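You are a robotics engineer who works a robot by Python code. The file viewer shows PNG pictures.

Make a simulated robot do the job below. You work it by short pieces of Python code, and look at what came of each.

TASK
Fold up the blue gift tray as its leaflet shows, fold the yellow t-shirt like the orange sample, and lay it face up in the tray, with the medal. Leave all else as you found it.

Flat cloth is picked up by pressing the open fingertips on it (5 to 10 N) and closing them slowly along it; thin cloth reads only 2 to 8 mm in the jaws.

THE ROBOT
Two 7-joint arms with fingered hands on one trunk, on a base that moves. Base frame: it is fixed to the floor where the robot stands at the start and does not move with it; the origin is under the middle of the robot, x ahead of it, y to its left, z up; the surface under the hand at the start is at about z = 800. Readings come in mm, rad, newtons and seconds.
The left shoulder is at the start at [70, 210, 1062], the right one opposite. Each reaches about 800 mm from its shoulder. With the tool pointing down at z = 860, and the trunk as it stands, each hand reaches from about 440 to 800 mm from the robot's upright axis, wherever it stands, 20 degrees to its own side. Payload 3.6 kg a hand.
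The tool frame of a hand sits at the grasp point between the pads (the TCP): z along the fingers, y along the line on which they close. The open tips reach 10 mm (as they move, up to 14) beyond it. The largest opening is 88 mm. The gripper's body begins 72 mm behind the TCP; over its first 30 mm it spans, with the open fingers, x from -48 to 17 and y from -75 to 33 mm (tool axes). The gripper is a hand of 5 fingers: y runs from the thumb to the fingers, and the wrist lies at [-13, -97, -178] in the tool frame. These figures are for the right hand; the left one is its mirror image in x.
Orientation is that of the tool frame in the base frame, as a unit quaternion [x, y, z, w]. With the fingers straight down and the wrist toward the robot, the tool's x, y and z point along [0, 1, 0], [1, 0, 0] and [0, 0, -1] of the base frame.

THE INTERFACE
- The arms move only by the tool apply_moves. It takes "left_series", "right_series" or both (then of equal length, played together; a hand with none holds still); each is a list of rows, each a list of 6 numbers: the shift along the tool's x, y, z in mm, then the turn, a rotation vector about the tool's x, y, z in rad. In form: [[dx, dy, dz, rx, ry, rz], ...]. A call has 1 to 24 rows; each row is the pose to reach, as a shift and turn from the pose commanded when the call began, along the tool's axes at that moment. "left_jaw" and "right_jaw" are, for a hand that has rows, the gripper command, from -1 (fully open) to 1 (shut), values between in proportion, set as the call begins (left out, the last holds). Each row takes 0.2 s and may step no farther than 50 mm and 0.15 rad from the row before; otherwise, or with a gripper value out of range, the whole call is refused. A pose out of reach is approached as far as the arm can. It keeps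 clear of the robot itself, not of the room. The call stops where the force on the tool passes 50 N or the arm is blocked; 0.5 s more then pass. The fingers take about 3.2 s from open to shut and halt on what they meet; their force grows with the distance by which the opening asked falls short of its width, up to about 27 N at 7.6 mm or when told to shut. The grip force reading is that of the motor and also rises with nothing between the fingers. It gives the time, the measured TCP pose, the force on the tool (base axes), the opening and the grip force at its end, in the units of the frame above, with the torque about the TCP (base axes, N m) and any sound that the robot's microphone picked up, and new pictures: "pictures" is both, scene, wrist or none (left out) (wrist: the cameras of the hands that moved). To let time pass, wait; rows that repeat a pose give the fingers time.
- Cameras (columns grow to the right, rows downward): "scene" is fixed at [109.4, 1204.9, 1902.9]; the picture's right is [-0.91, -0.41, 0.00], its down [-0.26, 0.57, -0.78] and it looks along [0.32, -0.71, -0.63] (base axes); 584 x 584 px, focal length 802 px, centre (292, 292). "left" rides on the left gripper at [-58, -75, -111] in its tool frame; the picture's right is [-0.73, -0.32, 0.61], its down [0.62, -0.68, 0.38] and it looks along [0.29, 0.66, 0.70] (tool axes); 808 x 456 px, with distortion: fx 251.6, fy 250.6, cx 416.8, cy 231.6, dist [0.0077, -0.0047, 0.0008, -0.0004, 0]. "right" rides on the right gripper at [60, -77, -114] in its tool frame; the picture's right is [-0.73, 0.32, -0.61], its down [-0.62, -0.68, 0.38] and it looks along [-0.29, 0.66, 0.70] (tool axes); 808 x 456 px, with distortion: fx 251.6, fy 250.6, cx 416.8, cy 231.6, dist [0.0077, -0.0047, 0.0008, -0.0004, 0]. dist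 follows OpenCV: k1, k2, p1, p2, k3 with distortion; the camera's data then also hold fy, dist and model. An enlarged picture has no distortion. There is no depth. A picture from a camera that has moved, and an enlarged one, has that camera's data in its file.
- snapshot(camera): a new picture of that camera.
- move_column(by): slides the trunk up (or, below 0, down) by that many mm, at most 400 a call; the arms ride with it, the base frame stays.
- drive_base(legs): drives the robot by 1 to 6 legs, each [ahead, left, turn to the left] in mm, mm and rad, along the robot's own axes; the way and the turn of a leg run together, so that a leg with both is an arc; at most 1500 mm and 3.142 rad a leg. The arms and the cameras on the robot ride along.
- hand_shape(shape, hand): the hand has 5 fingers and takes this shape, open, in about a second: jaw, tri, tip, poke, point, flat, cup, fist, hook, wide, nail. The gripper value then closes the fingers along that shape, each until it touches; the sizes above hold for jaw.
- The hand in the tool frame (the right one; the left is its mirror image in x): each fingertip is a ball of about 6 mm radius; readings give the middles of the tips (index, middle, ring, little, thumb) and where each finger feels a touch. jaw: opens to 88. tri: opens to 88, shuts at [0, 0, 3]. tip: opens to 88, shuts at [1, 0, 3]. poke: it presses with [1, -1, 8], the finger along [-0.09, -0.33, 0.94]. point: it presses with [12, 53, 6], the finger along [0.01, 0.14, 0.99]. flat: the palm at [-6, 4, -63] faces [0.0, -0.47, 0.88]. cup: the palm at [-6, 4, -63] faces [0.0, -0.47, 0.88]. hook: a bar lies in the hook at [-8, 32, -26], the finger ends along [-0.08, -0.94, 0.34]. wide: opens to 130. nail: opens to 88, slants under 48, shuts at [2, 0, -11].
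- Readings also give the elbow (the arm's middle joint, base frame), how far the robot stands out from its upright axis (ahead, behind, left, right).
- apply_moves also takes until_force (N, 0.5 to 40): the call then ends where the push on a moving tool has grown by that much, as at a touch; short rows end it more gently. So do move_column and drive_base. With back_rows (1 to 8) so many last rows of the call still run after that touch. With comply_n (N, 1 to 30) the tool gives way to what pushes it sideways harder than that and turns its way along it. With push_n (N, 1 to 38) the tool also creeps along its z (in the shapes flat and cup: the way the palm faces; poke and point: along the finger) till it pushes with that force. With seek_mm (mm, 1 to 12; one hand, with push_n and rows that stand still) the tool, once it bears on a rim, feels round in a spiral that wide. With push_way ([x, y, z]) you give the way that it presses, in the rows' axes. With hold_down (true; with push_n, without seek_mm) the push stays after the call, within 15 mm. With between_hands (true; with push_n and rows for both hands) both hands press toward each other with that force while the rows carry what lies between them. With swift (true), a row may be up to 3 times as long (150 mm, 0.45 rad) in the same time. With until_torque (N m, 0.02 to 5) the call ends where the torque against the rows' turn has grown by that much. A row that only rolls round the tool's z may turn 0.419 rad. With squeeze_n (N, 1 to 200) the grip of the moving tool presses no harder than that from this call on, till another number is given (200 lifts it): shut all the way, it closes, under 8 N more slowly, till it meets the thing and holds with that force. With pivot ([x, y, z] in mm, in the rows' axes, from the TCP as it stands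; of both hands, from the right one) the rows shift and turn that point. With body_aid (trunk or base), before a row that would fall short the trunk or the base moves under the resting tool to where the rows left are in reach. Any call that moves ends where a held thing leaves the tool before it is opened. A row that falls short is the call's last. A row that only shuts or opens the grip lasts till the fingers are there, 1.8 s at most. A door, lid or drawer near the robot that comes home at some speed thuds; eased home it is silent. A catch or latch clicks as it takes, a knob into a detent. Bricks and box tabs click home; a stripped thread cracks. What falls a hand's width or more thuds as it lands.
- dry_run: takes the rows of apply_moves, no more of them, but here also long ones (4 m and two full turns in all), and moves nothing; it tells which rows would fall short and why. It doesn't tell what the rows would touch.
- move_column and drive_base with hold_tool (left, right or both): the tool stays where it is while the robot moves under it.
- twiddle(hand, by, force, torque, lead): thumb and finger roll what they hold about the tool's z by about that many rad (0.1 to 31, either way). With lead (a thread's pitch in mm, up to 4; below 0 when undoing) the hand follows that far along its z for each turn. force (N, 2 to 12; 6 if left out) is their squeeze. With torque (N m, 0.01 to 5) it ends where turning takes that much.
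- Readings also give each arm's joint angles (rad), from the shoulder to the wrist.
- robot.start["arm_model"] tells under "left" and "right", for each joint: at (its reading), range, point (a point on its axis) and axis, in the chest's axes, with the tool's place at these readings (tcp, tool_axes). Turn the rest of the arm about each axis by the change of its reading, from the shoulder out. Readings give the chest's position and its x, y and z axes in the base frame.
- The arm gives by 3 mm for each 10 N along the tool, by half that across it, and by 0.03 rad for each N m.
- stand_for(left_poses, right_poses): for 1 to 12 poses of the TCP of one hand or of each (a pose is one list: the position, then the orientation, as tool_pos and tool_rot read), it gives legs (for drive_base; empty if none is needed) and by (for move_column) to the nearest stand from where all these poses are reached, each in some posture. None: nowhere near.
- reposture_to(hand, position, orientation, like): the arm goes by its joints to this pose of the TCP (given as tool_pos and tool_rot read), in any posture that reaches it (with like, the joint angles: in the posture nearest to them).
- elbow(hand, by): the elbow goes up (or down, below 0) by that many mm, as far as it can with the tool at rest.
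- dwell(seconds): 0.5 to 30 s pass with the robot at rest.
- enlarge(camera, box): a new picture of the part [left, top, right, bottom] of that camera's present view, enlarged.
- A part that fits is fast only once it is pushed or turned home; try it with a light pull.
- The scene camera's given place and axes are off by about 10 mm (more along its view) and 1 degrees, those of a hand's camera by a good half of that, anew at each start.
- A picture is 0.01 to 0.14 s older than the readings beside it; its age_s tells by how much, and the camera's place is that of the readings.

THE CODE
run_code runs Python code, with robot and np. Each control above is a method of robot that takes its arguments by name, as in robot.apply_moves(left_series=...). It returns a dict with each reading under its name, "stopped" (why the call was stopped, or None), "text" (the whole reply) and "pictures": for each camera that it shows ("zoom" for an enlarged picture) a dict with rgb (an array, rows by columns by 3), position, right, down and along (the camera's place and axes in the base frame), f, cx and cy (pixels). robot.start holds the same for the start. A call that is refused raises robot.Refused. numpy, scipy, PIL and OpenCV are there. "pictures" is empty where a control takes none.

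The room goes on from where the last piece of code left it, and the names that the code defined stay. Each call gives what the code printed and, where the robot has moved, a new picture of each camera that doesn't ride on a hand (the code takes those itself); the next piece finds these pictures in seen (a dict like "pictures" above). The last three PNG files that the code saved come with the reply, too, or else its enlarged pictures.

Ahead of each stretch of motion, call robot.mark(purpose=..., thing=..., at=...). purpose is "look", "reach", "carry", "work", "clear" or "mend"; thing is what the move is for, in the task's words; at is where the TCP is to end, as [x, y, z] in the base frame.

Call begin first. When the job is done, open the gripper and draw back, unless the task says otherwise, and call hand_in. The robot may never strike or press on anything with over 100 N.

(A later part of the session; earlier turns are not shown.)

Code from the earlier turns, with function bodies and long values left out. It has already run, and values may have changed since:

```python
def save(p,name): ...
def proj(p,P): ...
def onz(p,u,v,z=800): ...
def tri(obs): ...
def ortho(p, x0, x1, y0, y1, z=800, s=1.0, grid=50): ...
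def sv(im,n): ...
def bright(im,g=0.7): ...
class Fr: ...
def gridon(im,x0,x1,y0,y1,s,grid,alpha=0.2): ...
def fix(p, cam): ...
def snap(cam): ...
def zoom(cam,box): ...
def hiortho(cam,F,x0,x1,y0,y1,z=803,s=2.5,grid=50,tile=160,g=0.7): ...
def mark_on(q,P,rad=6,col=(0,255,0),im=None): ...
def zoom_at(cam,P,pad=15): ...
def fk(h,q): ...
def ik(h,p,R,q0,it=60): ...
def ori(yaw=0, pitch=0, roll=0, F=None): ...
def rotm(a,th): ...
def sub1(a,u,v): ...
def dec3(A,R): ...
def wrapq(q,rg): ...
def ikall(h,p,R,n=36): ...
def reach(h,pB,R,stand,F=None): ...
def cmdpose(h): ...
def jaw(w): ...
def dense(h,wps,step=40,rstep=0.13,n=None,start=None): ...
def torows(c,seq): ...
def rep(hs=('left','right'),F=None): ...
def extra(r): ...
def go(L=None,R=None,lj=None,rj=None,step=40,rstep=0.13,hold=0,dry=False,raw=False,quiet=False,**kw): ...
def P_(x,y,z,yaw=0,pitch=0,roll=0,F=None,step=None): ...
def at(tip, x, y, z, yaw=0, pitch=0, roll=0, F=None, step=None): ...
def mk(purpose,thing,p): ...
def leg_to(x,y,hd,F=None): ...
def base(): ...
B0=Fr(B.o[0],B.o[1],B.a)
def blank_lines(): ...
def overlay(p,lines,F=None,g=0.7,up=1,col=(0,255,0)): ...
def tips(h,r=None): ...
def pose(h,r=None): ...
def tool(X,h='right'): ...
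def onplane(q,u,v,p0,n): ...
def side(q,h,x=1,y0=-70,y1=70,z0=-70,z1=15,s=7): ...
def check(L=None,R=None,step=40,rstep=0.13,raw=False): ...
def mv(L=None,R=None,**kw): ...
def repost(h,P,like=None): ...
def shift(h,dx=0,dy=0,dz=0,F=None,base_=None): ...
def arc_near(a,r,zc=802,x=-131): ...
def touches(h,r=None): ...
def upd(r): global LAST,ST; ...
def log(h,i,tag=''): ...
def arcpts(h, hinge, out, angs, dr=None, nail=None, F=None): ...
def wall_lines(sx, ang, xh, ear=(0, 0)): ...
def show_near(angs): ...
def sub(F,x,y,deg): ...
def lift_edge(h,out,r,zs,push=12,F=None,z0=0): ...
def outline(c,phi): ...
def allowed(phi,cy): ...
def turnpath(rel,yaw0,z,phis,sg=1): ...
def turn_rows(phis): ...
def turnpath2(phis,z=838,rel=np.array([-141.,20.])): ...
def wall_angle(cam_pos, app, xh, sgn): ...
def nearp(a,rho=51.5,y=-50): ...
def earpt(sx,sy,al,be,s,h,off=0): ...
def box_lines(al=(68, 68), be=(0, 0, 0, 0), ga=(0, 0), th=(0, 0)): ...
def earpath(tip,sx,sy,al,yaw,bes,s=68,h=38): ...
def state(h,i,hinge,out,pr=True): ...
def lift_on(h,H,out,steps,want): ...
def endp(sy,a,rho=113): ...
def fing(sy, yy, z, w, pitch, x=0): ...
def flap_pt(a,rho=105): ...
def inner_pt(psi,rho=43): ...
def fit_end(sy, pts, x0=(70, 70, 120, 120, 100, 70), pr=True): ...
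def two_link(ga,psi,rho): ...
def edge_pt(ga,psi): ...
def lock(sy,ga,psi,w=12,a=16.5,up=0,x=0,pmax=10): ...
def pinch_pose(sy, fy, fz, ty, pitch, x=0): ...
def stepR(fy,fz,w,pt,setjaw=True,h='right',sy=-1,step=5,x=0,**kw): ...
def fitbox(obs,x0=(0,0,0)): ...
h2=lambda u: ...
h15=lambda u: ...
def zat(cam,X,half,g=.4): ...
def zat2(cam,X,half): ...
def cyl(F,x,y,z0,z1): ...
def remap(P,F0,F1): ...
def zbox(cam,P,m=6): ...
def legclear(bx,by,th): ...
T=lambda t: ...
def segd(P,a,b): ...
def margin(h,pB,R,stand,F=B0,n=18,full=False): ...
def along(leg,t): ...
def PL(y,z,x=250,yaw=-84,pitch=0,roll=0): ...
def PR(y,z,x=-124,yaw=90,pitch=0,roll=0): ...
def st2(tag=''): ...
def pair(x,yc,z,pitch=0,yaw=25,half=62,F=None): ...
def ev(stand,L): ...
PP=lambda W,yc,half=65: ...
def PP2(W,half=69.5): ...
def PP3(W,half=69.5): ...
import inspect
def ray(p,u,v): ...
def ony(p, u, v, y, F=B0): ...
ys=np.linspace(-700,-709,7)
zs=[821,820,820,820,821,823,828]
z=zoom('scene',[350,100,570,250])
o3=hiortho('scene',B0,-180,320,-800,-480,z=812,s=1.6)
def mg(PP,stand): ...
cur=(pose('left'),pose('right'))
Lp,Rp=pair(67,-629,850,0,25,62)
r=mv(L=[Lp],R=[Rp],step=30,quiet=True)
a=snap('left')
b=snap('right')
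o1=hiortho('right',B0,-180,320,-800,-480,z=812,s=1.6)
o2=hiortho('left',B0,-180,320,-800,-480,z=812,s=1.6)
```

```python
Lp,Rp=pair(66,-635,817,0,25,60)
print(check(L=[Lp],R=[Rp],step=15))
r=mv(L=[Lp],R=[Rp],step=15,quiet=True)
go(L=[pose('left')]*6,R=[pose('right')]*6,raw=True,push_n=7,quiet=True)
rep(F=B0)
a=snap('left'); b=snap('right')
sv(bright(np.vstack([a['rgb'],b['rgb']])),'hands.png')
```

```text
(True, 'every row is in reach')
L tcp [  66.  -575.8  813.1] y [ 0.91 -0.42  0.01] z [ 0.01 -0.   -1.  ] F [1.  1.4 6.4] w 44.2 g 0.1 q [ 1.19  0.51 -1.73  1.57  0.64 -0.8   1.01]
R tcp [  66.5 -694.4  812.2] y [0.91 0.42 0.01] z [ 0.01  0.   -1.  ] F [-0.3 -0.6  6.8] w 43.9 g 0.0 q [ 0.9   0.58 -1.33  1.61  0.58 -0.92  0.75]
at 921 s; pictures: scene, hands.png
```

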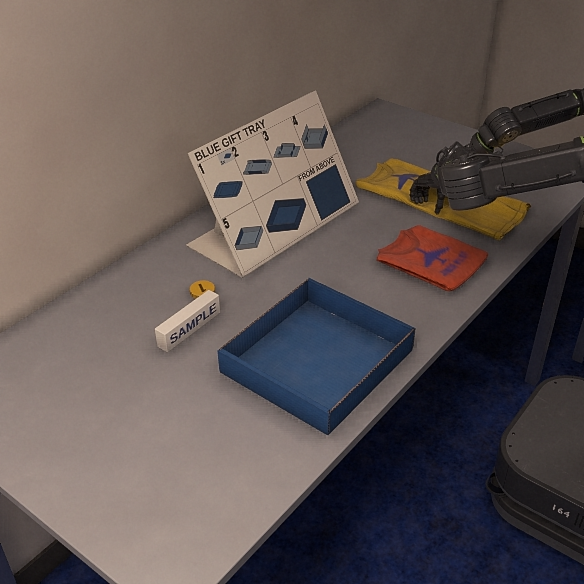

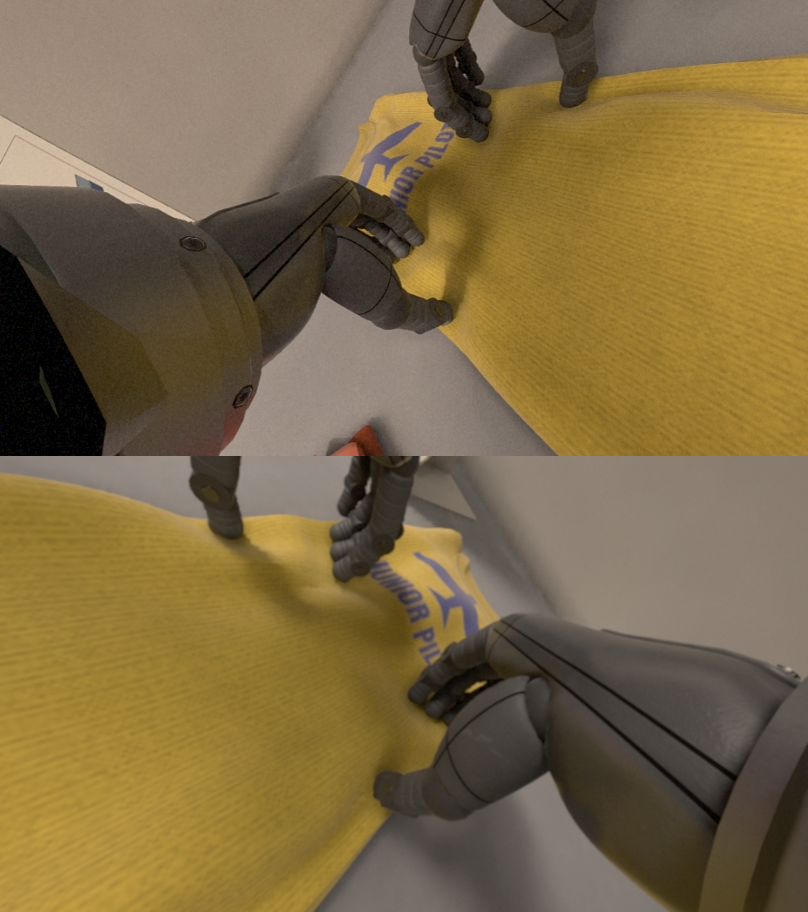

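```python
go(L=[pose('left')]*10,R=[pose('right')]*10,raw=True,push_n=7,lj=1,rj=1,quiet=True)
rep(F=B0)
mk('work','yellow t-shirt',pair(66,-635,1100,0,25,61)[0])
Lp,Rp=pair(66,-635,880,0,25,61)
r=mv(L=[Lp],R=[Rp],step=16,quiet=True)
rep(F=B0)
a=snap('left'); b=snap('right')
sv(bright(np.vstack([a['rgb'],b['rgb']])),'hands.png')
z=zoom('scene',[350,100,570,250]); sv(bright(z['rgb']),'z.png')
```

```text
L tcp [  65.6 -576.3  814.2] y [ 0.91 -0.42  0.  ] z [ 0.  0. -1.] F [0.2 0.7 6.6] w 0.0 g 26.9 q [ 1.19  0.51 -1.73  1.57  0.65 -0.8   1.01]
R tcp [  66.  -694.   813.1] y [0.91 0.42 0.01] z [ 0.01  0.   -1.  ] F [0.7 0.8 7. ] w 0.0 g 27.3 q [ 0.9   0.58 -1.33  1.61  0.58 -0.93  0.75]
L tcp [  67.1 -573.2  878.5] y [ 0.91 -0.42 -0.  ] z [-0. -0. -1.] F [ 0.4 -1.4  0.1] w 0.0 g 27.1 q [ 1.3   0.57 -1.68  1.7   0.78 -0.91  0.96]
R tcp [  66.6 -696.7  879.6] y [ 0.91  0.42 -0.  ] z [-0.   -0.01 -1.  ] F [ 0.7  1.7 -0.7] w 0.0 g 27.2 q [ 0.99  0.63 -1.27  1.75  0.69 -1.08  0.73]
at 925 s; pictures: scene, hands.png, z.png
```

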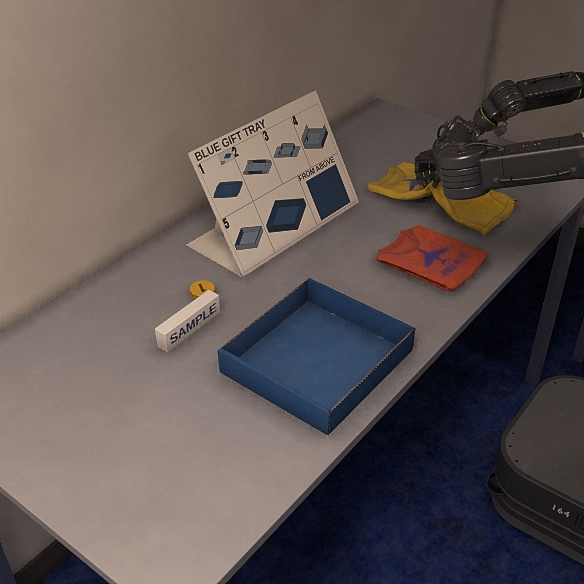

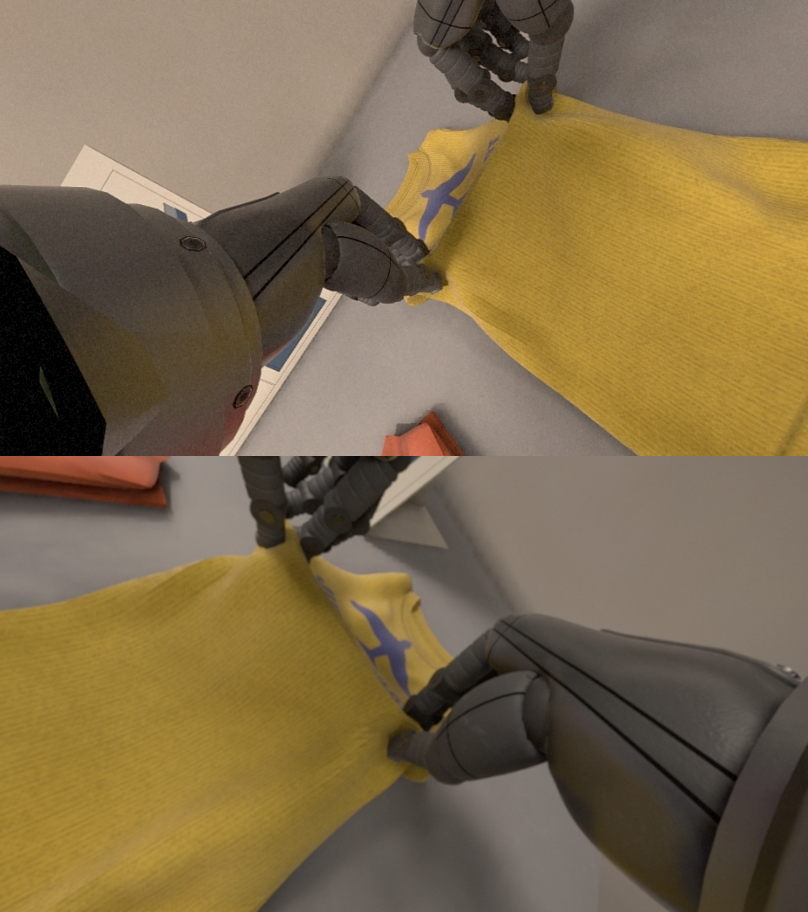

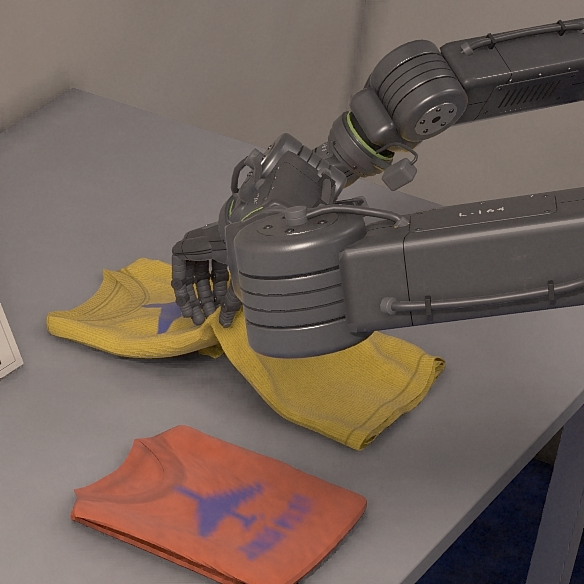

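```python
Lp,Rp=pair(66,-635,1005,0,25,60)
r=mv(L=[Lp],R=[Rp],step=16,quiet=True)
rep(F=B0)
z=zoom('scene',[350,60,570,250]); sv(bright(z['rgb']),'z0.png')
Lp,Rp=pair(66,-635,1100,0,25,60)
r=mv(L=[Lp],R=[Rp],step=16,quiet=True)
rep(F=B0)
a=snap('left'); b=snap('right')
sv(bright(np.vstack([a['rgb'],b['rgb']])),'hands.png')
z=zoom('scene',[380,50,540,210]); sv(bright(z['rgb']),'z.png')
```

```text
L tcp [  66.2 -574.8 1005.2] y [ 0.91 -0.42  0.  ] z [ 0.  0. -1.] F [ 1.1 -0.1 -1. ] w 0.0 g 26.6 q [ 1.54  0.61 -1.59  1.83  1.04 -1.09  0.9 ]
R tcp [  66.6 -695.7 1004.5] y [ 0.91  0.42 -0.01] z [-0.01  0.   -1.  ] F [ 1.   0.9 -0.9] w 0.0 g 26.9 q [ 1.31  0.68 -1.31  1.87  0.97 -1.24  0.78]
L tcp [  65.6 -575.1 1099.5] y [ 0.91 -0.42  0.  ] z [ 0.  0. -1.] F [ 0.1  0.2 -1.1] w 0.0 g 27.4 q [ 1.69  0.6  -1.49  1.8   1.24 -1.23  0.82]
R tcp [  65.7 -694.9 1100. ] y [0.91 0.41 0.01] z [ 0.    0.01 -1.  ] F [ 0.6 -0.2 -1.2] w 0.0 g 26.7 q [ 1.69  0.69 -1.48  1.85  1.24 -1.23  0.82]
at 931 s; pictures: scene, z0.png, hands.png, z.png
```

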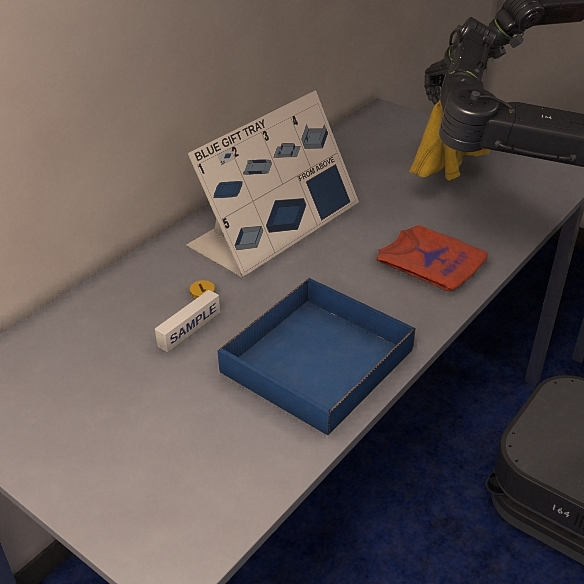

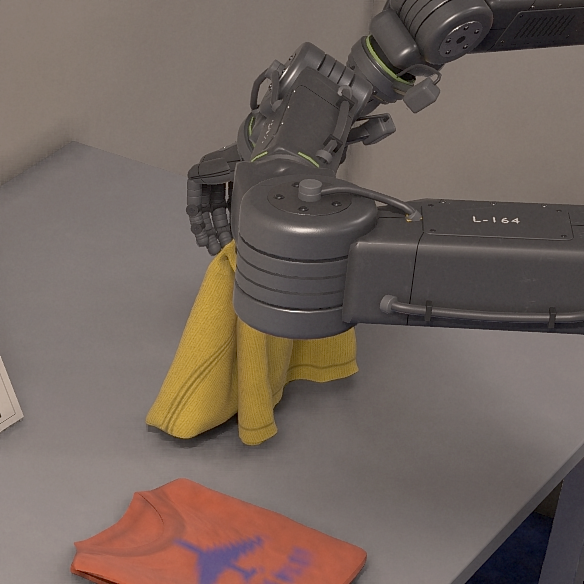

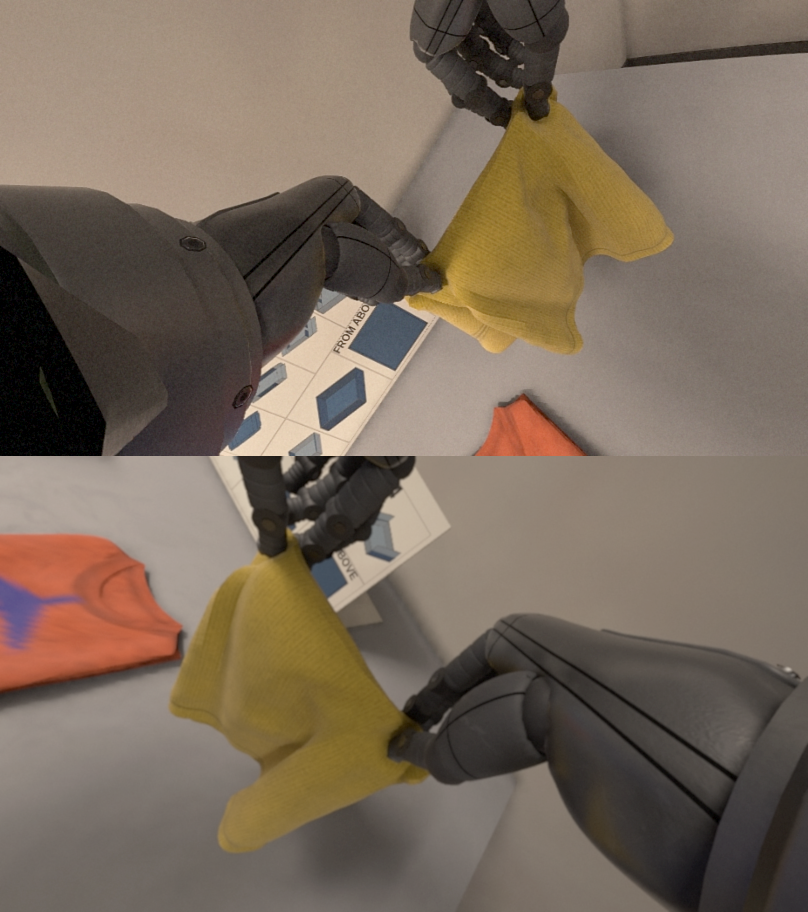

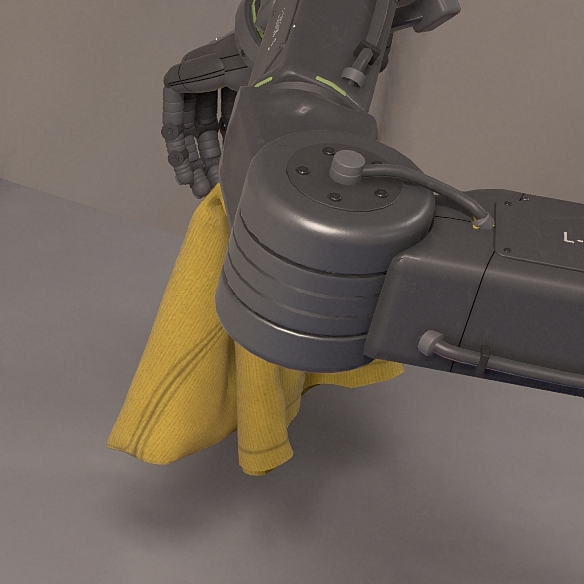

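```python
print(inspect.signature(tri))
z1=zoom('left',[380,70,720,380]); sv(bright(z1['rgb']),'z1.png')
z2=zoom('right',[130,60,470,420]); sv(bright(z2['rgb']),'z2.png')
z3=zoom('scene',[400,90,500,190]); sv(bright(z3['rgb']),'z3.png')
def T2(*obs):
    r=tri(*obs) 
    return r
try:
    print(tri([(a,673,238),(b,232,392)]))
except Exception as e:
    print('e',e)
```

```text
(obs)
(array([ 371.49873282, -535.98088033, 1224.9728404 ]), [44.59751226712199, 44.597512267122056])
at 931 s; pictures: z1.png, z2.png, z3.png
```

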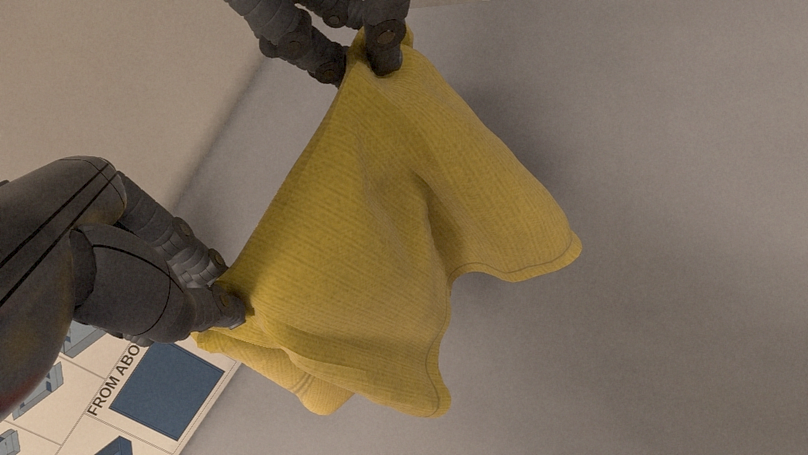

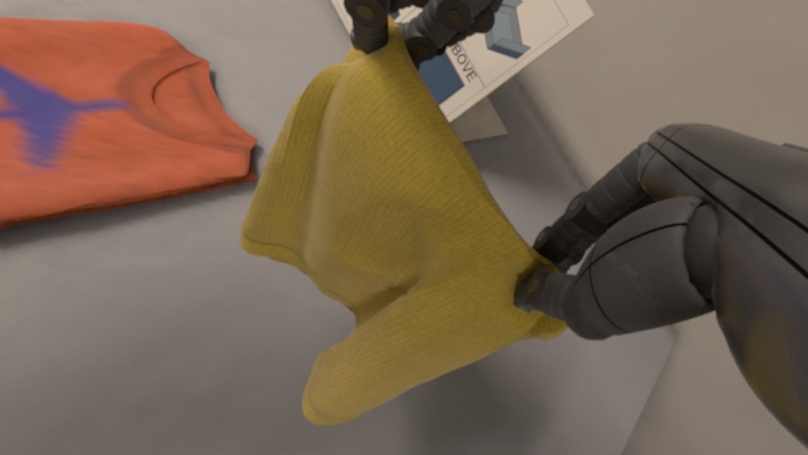

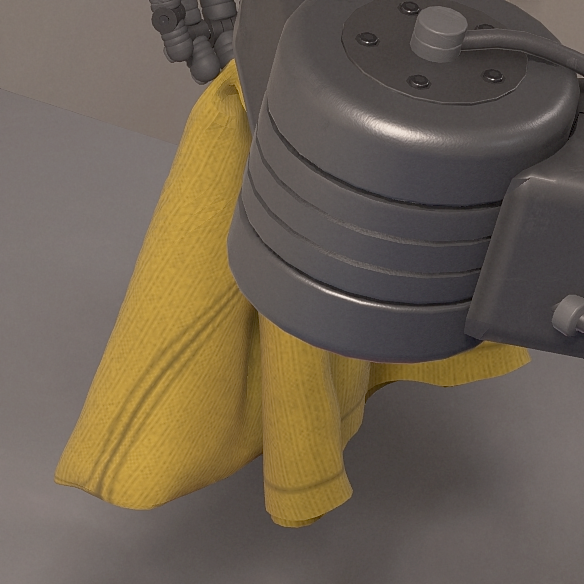

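```python
def ray2(p,u,v):
    A=np.array(B0.l(onz(p,u,v,800))); Bq=np.array(B0.l(onz(p,u,v,1000)))
    d=A-Bq; return Bq,d/np.linalg.norm(d)
def tr2(*obs):
    M=np.zeros((3,3)); v_=np.zeros(3); rs=[]
    for p,u,v in obs:
        o,d=ray2(p,u,v); Pm=np.eye(3)-np.outer(d,d); M+=Pm; v_+=Pm@o; rs.append((o,Pm))
    X=np.linalg.solve(M,v_); return np.round(X),[round(float(np.linalg.norm(Pm@(X-o))),1) for o,Pm in rs]
print('hemR',tr2((z1,580,250),(z3,528,362)), tr2((z1,580,250),(z2,315,420)))
print('hemL',tr2((z1,440,414),(z3,352,495)), tr2((z1,440,414),(z2,242,245)))
print('hemMid',tr2((z1,452,282),(z3,368,392)), tr2((z1,452,282),(z2,355,318)))
print('shL',tr2((z1,322,414),(z3,135,508)))
for z_ in (880,890,900,910):
    print(z_,[np.round(B0.l(onz(z3,u,v,z_))[:2]) for u,v in ((55,480),(110,503),(150,507),(260,455),(270,515),(352,495))])
```

```text
hemR (array([ -12., -702.,  934.]), [2.8, 2.8]) (array([ -12., -704.,  932.]), [2.3, 2.3])
hemL (array([   3., -577.,  922.]), [0.5, 0.5]) (array([   5., -576.,  911.]), [0.1, 0.1])
hemMid (array([  39., -659.,  920.]), [2.2, 2.2]) (array([  37., -660.,  919.]), [0.4, 0.4])
shL (array([  70., -524.,  915.]), [2.3, 2.3])
880 [array([ 140., -576.]), array([ 112., -574.]), array([  97., -581.]), array([  82., -648.]), array([  53., -607.]), array([  34., -643.])]
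890 [array([ 132., -561.]), array([ 103., -559.]), array([  88., -566.]), array([  74., -633.]), array([  45., -592.]), array([  26., -627.])]
900 [array([ 123., -546.]), array([  95., -544.]), array([  80., -551.]), array([  66., -617.]), array([  38., -576.]), array([  19., -611.])]
910 [array([ 115., -530.]), array([  87., -528.]), array([  72., -536.]), array([  58., -601.]), array([  30., -561.]), array([  12., -596.])]
at 931 s; pictures: none, as the robot has not moved
```

```python
import cv2
def mark(p,pts,name):
    im=np.array(bright(p['rgb'])).copy()
    for i,q in enumerate(pts):
        uv=np.array(proj(p,B0.w(q))).ravel()
        cv2.circle(im,(int(uv[0]),int(uv[1])),4,(255,0,0),1); cv2.putText(im,str(i),(int(uv[0])+5,int(uv[1])),0,0.5,(255,0,0),1)
    sv(im,name)
pts=[(70,-746,915),(110,-740,910),(70,-720,915),(110,-720,905),(70,-524,915),(115,-530,910),(110,-635,900)]
mark(z2,pts,'m2.png'); mark(z1,pts,'m1.png'); mark(z3,pts,'m3.png')
```

```text
at 931 s; pictures: m2.png, m1.png, m3.png
```

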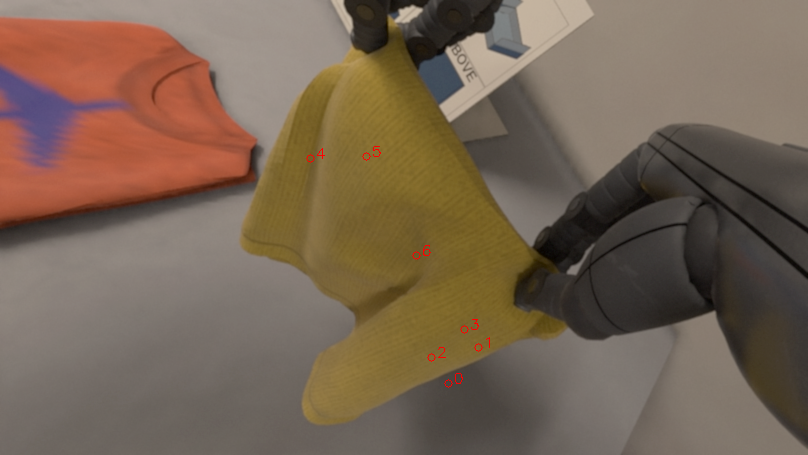

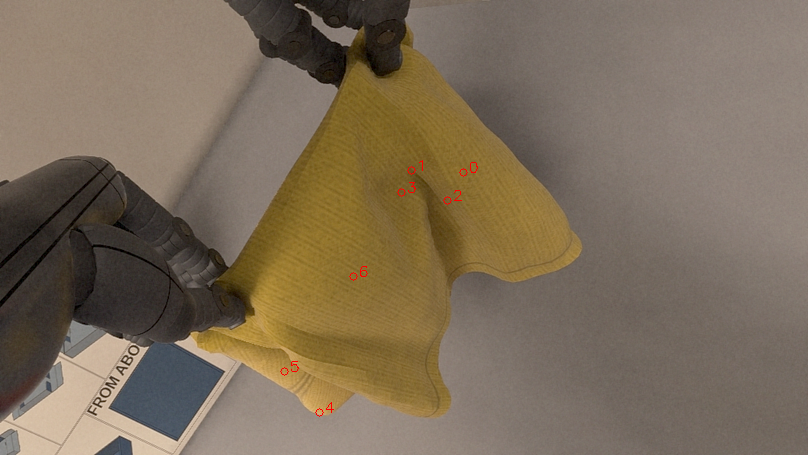

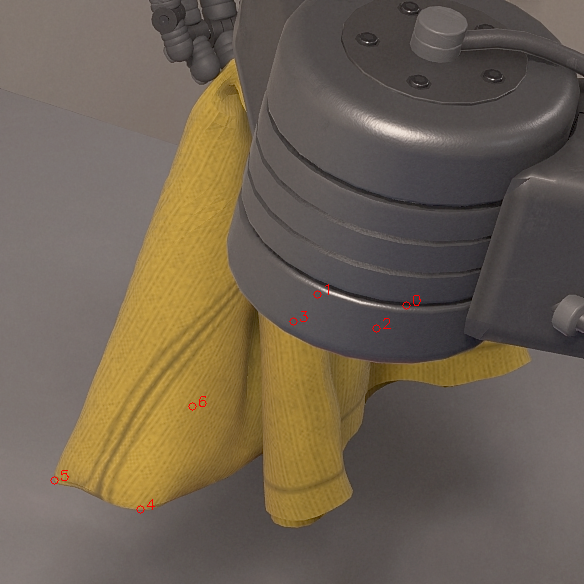

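```python
mk('work','yellow t-shirt',pair(-55,-655,828,0,25,60)[0])
W=[(150,-648,1070),(215,-655,1005),(218,-655,963),(142,-655,976),(80,-655,950)]
Ls=[pair(x,y,z_,0,25,60)[0] for x,y,z_ in W]; Rs=[pair(x,y,z_,0,25,60)[1] for x,y,z_ in W]
W2=[(10,-655,890),(-55,-655,830)]
Ls2=[pair(x,y,z_,0,25,60)[0] for x,y,z_ in W2]; Rs2=[pair(x,y,z_,0,25,60)[1] for x,y,z_ in W2]
print(check(L=Ls+Ls2,R=Rs+Rs2,step=35))
r=mv(L=Ls,R=Rs,step=20,quiet=True)
rep(F=B0)
a=snap('left'); b=snap('right')
sv(bright(np.vstack([a['rgb'],b['rgb']])),'hands.png')
z=zoom('scene',[360,80,530,230]); sv(bright(z['rgb']),'z.png')
```

```text
(True, 'every row is in reach')
L tcp [  79.9 -595.3  950.8] y [ 0.91 -0.42 -0.  ] z [-0. -0. -1.] F [ 0.5 -0.2  0.3] w 0.0 g 27.2 q [ 1.44  0.52 -1.64  1.71  0.94 -1.02  0.93]
R tcp [  79.9 -715.5  950.3] y [ 0.91  0.42 -0.  ] z [-0. -0. -1.] F [ 1.2  0.1 -0.9] w 0.0 g 27.0 q [ 1.42  0.72 -1.61  1.8   0.96 -0.98  0.84]
at 936 s; pictures: scene, hands.png, z.png
```

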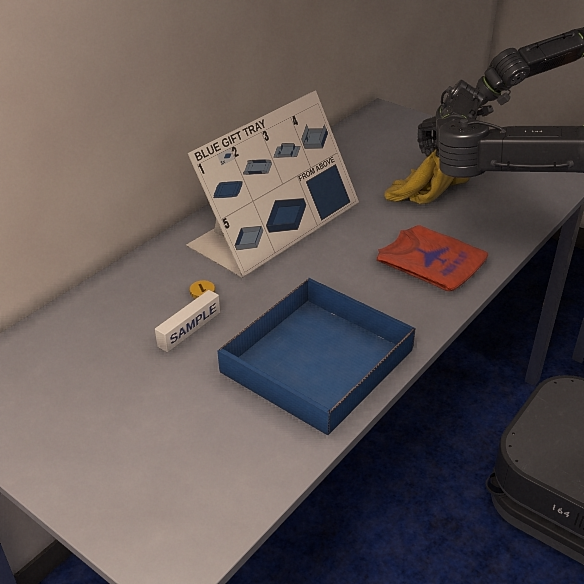

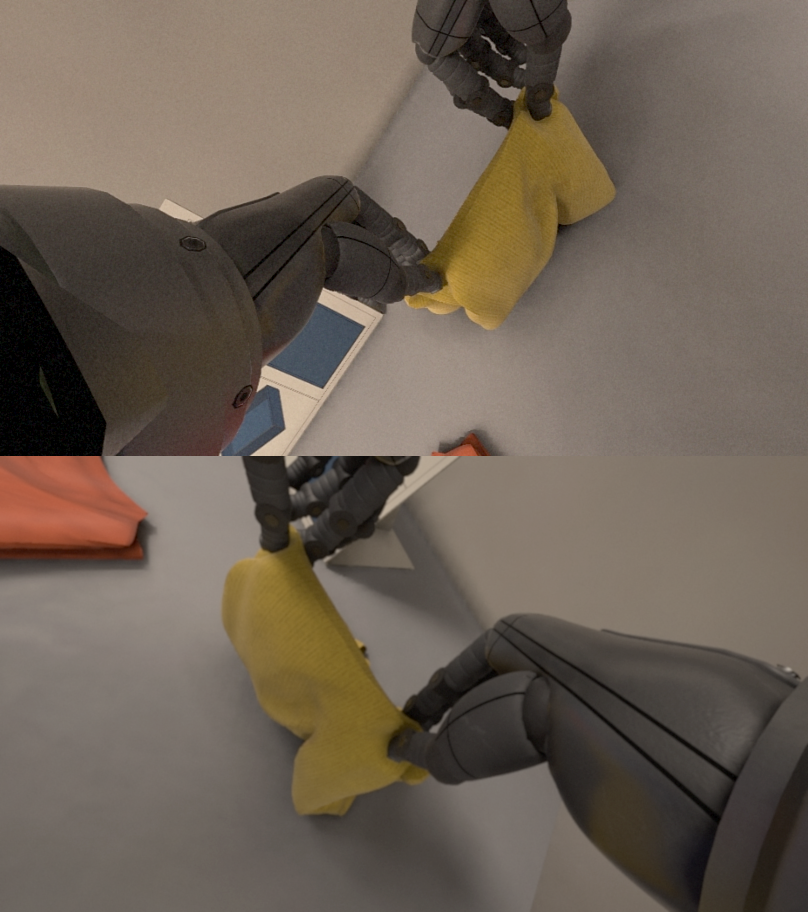

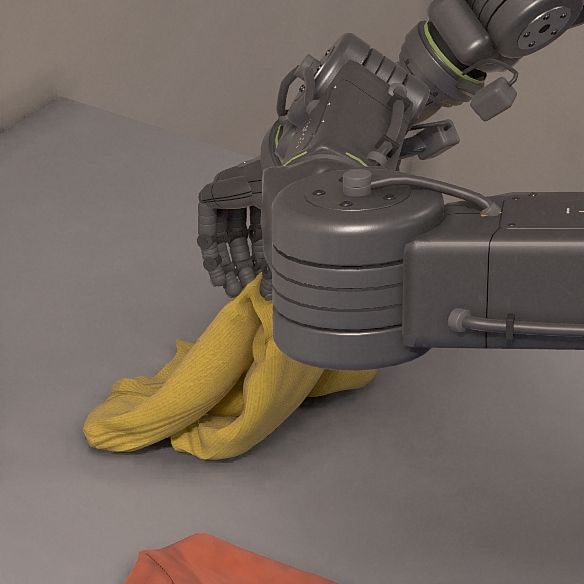

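```python
r=mv(L=Ls2,R=Rs2,step=18,quiet=True)
rep(F=B0)
a=snap('left'); b=snap('right')
sv(bright(np.vstack([a['rgb'],b['rgb']])),'hands.png')
z=zoom('scene',[390,120,530,240]); sv(bright(z['rgb']),'z.png')
o1=hiortho('right',B0,-130,220,-800,-500,z=820,s=1.6); o2=hiortho('left',B0,-130,220,-800,-500,z=820,s=1.6); o3=hiortho('scene',B0,-130,220,-800,-500,z=820,s=1.6)
sv(np.hstack([np.array(o1),np.array(o2),np.array(o3)]),'o.png')
```

```text
L tcp [ -55.2 -595.2  829.5] y [ 0.91 -0.42 -0.  ] z [-0. -0. -1.] F [1.  0.1 0.2] w 0.0 g 26.9 q [ 1.13  0.6  -1.77  2.04  0.4  -1.1   1.3 ]
R tcp [ -55.2 -715.8  830.3] y [ 0.9   0.43 -0.  ] z [-0. -0. -1.] F [1.2 0.4 0.2] w 0.0 g 26.6 q [ 1.08  0.82 -1.73  2.13  0.38 -1.03  1.22]
at 938 s; pictures: scene, hands.png, z.png, o.png
```

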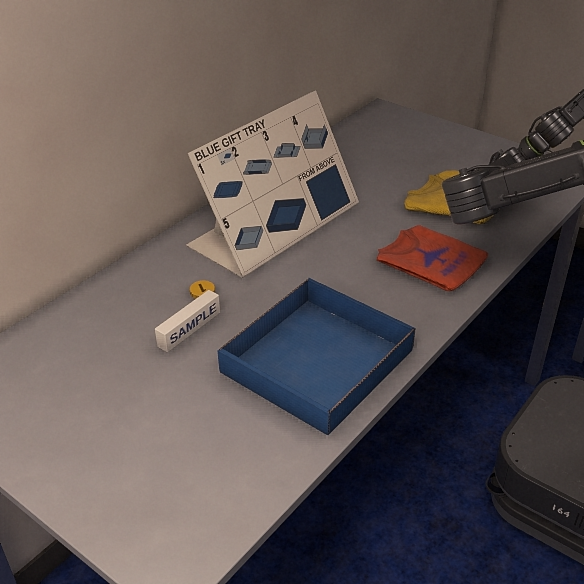

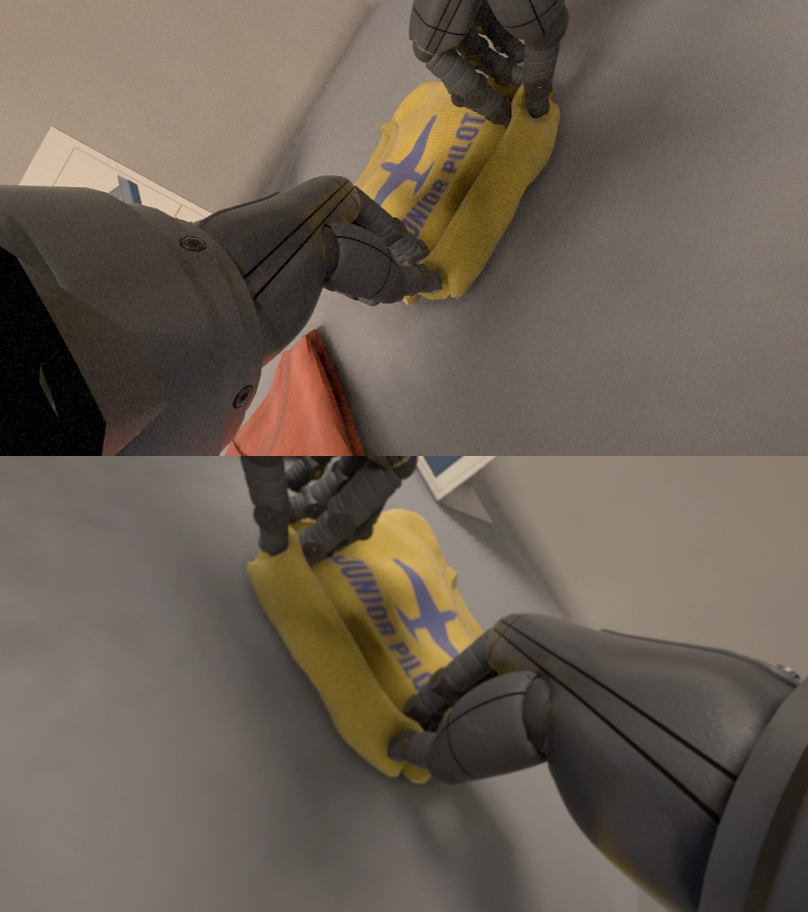

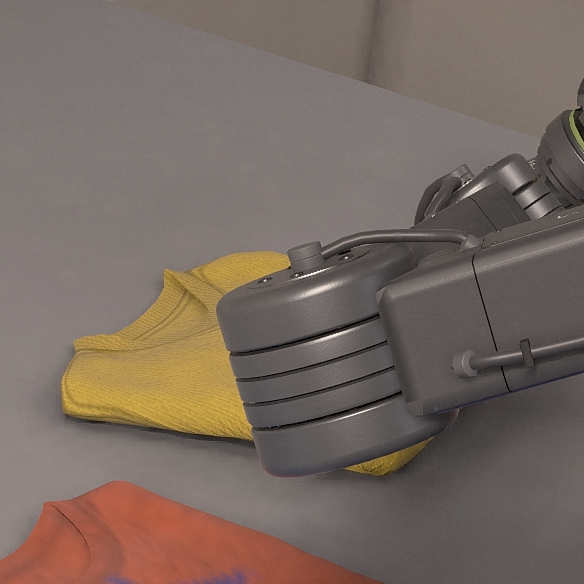

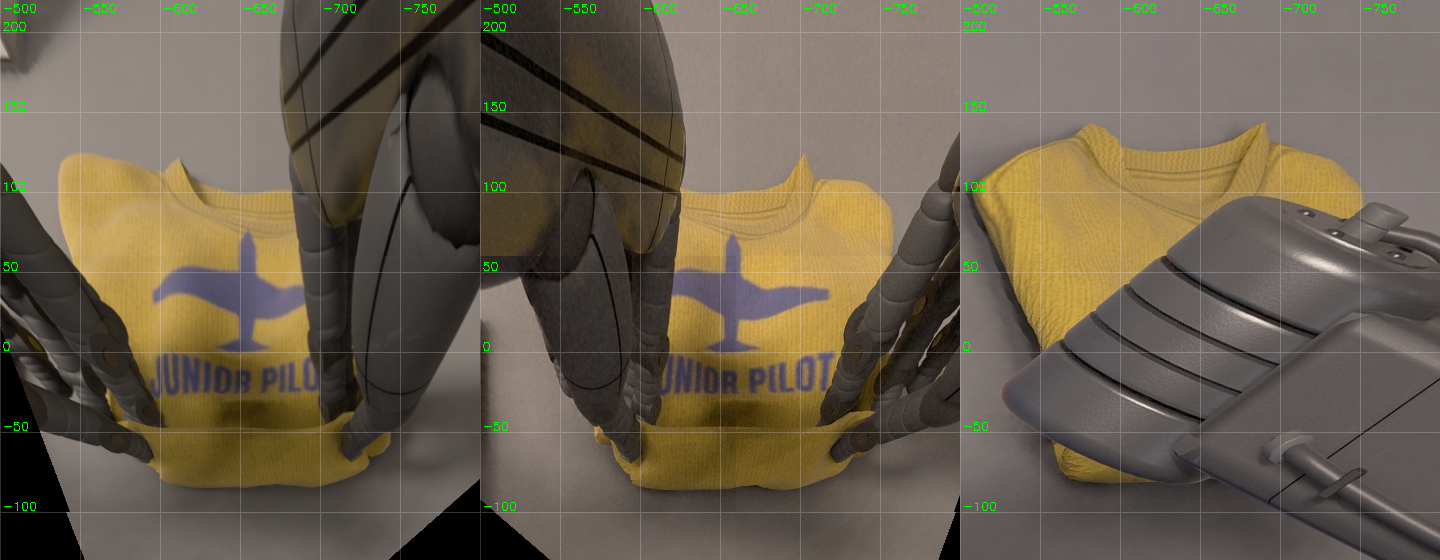

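```python
print(pair(0,0,900,-20,25,60)[1][1].as_matrix().round(2), B0.R)
for bx in (-485,-520):
  for cz in (1205,1130):
    st=[bx,-640,0,cz]
    print(bx,cz,'touch',mg(pair(305,-660,963,0,25,60),st),mg(pair(305,-660,963,-20,25,60),st),'nose',mg(pair(215,-655,812,0,10,100),st),'hem',mg(pair(220,-660,812,0,25,60),st),'near',mg(pair(-150,-660,815,0,35,52),st),mg(pair(-150,-660,815,0,25,60),st))
```

```text
[[-0.18  0.92  0.34]
 [ 0.98  0.17  0.06]
 [ 0.    0.34 -0.94]] [[ 0.96681141  0.25549109  0.        ]
 [-0.25549109  0.96681141  0.        ]
 [ 0.          0.          1.        ]]
-485 1205 touch [np.int64(-1), np.int64(-1)] [np.int64(-1), np.int64(-1)] nose [np.float64(0.33), np.float64(0.38)] hem [np.int64(-1), np.int64(-1)] near [np.float64(0.26), np.float64(0.21)] [np.float64(0.17), np.float64(0.19)]
-485 1130 touch [np.int64(-1), np.int64(-1)] [np.float64(0.12), np.float64(0.24)] nose [np.float64(0.57), np.float64(0.6)] hem [np.float64(0.38), np.float64(0.45)] near [np.float64(0.09), np.float64(0.03)] [np.float64(0.07), np.float64(0.01)]
-520 1205 touch [np.int64(-1), np.int64(-1)] [np.int64(-1), np.int64(-1)] nose [np.int64(-1), np.int64(-1)] hem [np.int64(-1), np.int64(-1)] near [np.float64(0.35), np.float64(0.31)] [np.float64(0.26), np.float64(0.28)]
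-520 1130 touch [np.int64(-1), np.int64(-1)] [np.int64(-1), np.int64(-1)] nose [np.float64(0.11), np.float64(0.22)] hem [np.int64(-1), np.int64(-1)] near [np.float64(0.19), np.float64(0.14)] [np.float64(0.17), np.float64(0.11)]
at 938 s; pictures: none, as the robot has not moved
```

```python
def PPs(W,half=60,yaw=25):
    Ls=[];Rs=[]
    for w in W:
        x,y,z_=w[:3]; pt=w[3] if len(w)>3 else 0
        l,r_=pair(x,y,z_,pt,yaw,half); Ls.append(l); Rs.append(r_)
    return dict(L=Ls,R=Rs)
for w in ((-285,1010),(-285,840),(45,832)):
    print(w,mg(pair(w[0],-655,w[1],0,25,60),[-650,-640,0,1205]))
mk('mend','yellow t-shirt',pair(45,-655,832,0,25,60)[0])
r=mv(**PPs([(-70,-655,900),(-115,-655,1010)]),step=22,quiet=True)
r=robot.drive_base(legs=[leg_to(-652,-640,0,B0)]); upd(r)
print(r['stopped'],B0.l(np.array(r['robot x, y, heading'][:2]+[0])),np.degrees(r['robot x, y, heading'][2]-B0.a),r['chest position'])
rep(F=B0)
a=snap('left'); b=snap('right')
sv(bright(np.vstack([a['rgb'],b['rgb']])),'hands.png')
z=zoom('scene',[450,90,584,270]); sv(bright(z['rgb']),'z.png')
```

```text
(-285, 1010) [np.float64(0.01), np.int64(-1)]
(-285, 840) [np.float64(0.23), np.float64(0.21)]
(45, 832) [np.float64(0.31), np.float64(0.37)]
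Traceback (most recent call last):
  File "code196", line 10, in <module>
    r=mv(**PPs([(-70,-655,900),(-115,-655,1010)]),step=22,quiet=True)
  File "code15", line 14, in mv
    if not ok: raise RuntimeError('dry run: '+t)
               ^^^^^^^^^^^^^^^^^^^^^^^^^^^^^^^^^
RuntimeError: dry run: right hand would fall short: row 8, 9 (row 8: joint 4 at its end (1 is at the shoulder); short by 12.0 mm and 0.0 rad; the last pose is in reach with the trunk moved by 100.0 mm; with body_aid the robot looks for a place from which the rows are in reach)
at 938 s; pictures: scene
```

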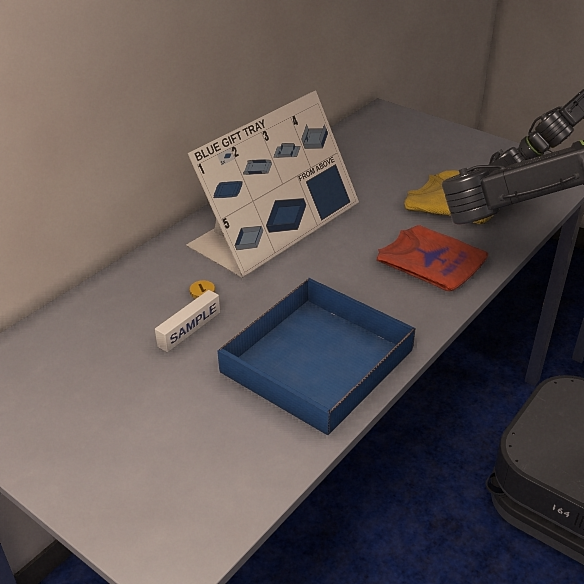

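```python
r=mv(**PPs([(-40,-655,900),(-50,-655,1015)]),step=22,quiet=True)
r=robot.drive_base(legs=[leg_to(-715,-640,0,B0)]); upd(r)
print(r['stopped'],B0.l(np.array(r['robot x, y, heading'][:2]+[0])),np.degrees(r['robot x, y, heading'][2]-B0.a),r['chest position'])
rep(F=B0)
a=snap('left'); b=snap('right')
sv(bright(np.vstack([a['rgb'],b['rgb']])),'hands.png')
z=zoom('scene',[450,90,584,270]); sv(bright(z['rgb']),'z.png')
```

```text
None [-714.2833173  -641.28900781    0.        ] -0.4952863908055545 [-287.0, -365.5, 1203.8]
L tcp [-279.4 -617.9 1014.3] y [ 0.9  -0.44  0.01] z [ 0.01  0.   -1.  ] F [ 0.5  0.7 -0.4] w 0.0 g 26.8 q [ 1.7   0.64 -1.74  2.26  0.95 -1.22  1.32]
R tcp [-281.7 -738.9 1013.9] y [0.91 0.4  0.  ] z [ 0.  0. -1.] F [ 0.8  0.6 -0.9] w 0.0 g 26.3 q [ 1.54  0.9  -1.58  2.36  0.95 -1.25  1.14]
at 946 s; pictures: scene, hands.png, z.png
```

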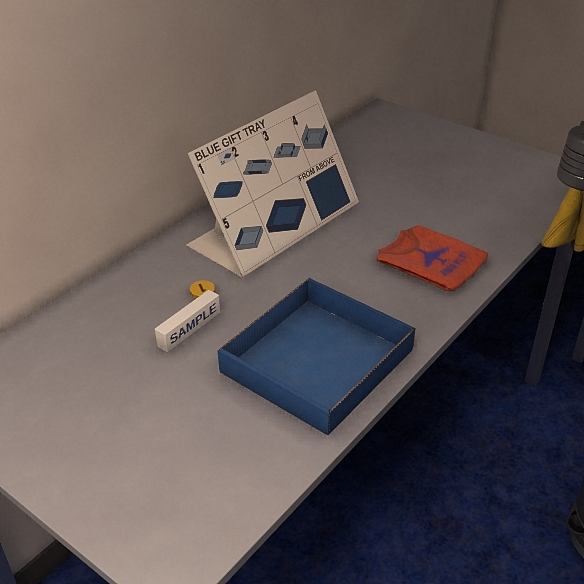

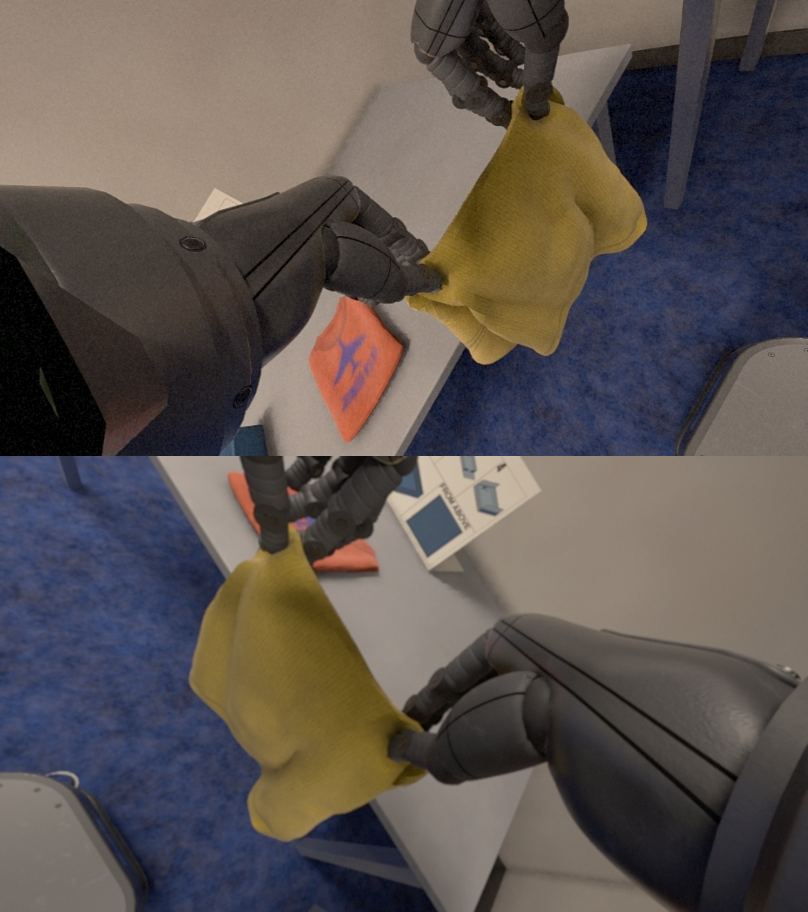

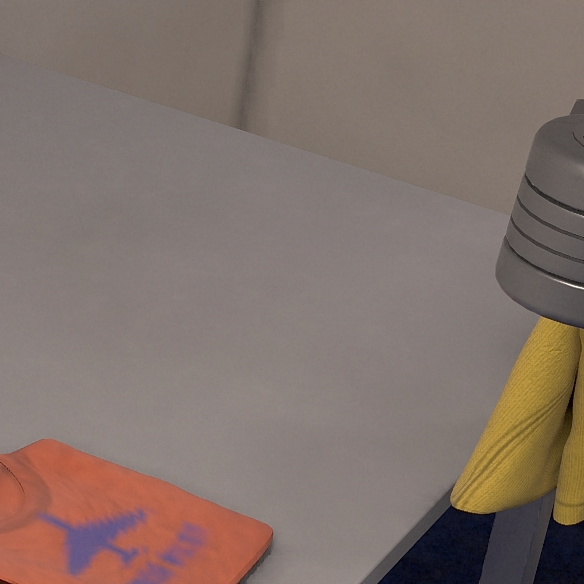

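```python
print([np.round(B0.l(onz(a,u,v,800))) for u,v in ((628,46),(462,352),(402,450))])
W=[(-290,-675,975),(-288,-672,870),(-265,-670,836),(-225,-670,830)]
print(check(**PPs(W+[(-30,-670,830)]),step=40))
r=mv(**PPs(W),step=22,quiet=True)
r=mv(**PPs([(-130,-670,830)]),step=10,quiet=True)
rep(F=B0)
a=snap('left'); b=snap('right')
sv(bright(np.vstack([a['rgb'],b['rgb']])),'hands.png')
z=zoom('scene',[470,150,584,264]); sv(bright(z['rgb']),'z.png')
```

```text
[array([ -217., -1026.,   800.]), array([-229., -533.,  800.]), array([-224., -376.,  800.])]
(True, 'every row is in reach')
L tcp [-129.6 -610.1  830.4] y [ 0.91 -0.42 -0.  ] z [-0.  0. -1.] F [-0.3 -0.2  0.5] w 0.0 g 27.6 q [ 1.4   0.4  -1.95  1.45  0.81 -0.68  1.09]
R tcp [-129.2 -729.3  830.3] y [0.91 0.42 0.  ] z [ 0.  0. -1.] F [ 0.5  0.5 -0.6] w 0.0 g 27.1 q [ 1.28  0.56 -1.77  1.5   0.8  -0.71  0.89]
at 953 s; pictures: scene, hands.png, z.png
```

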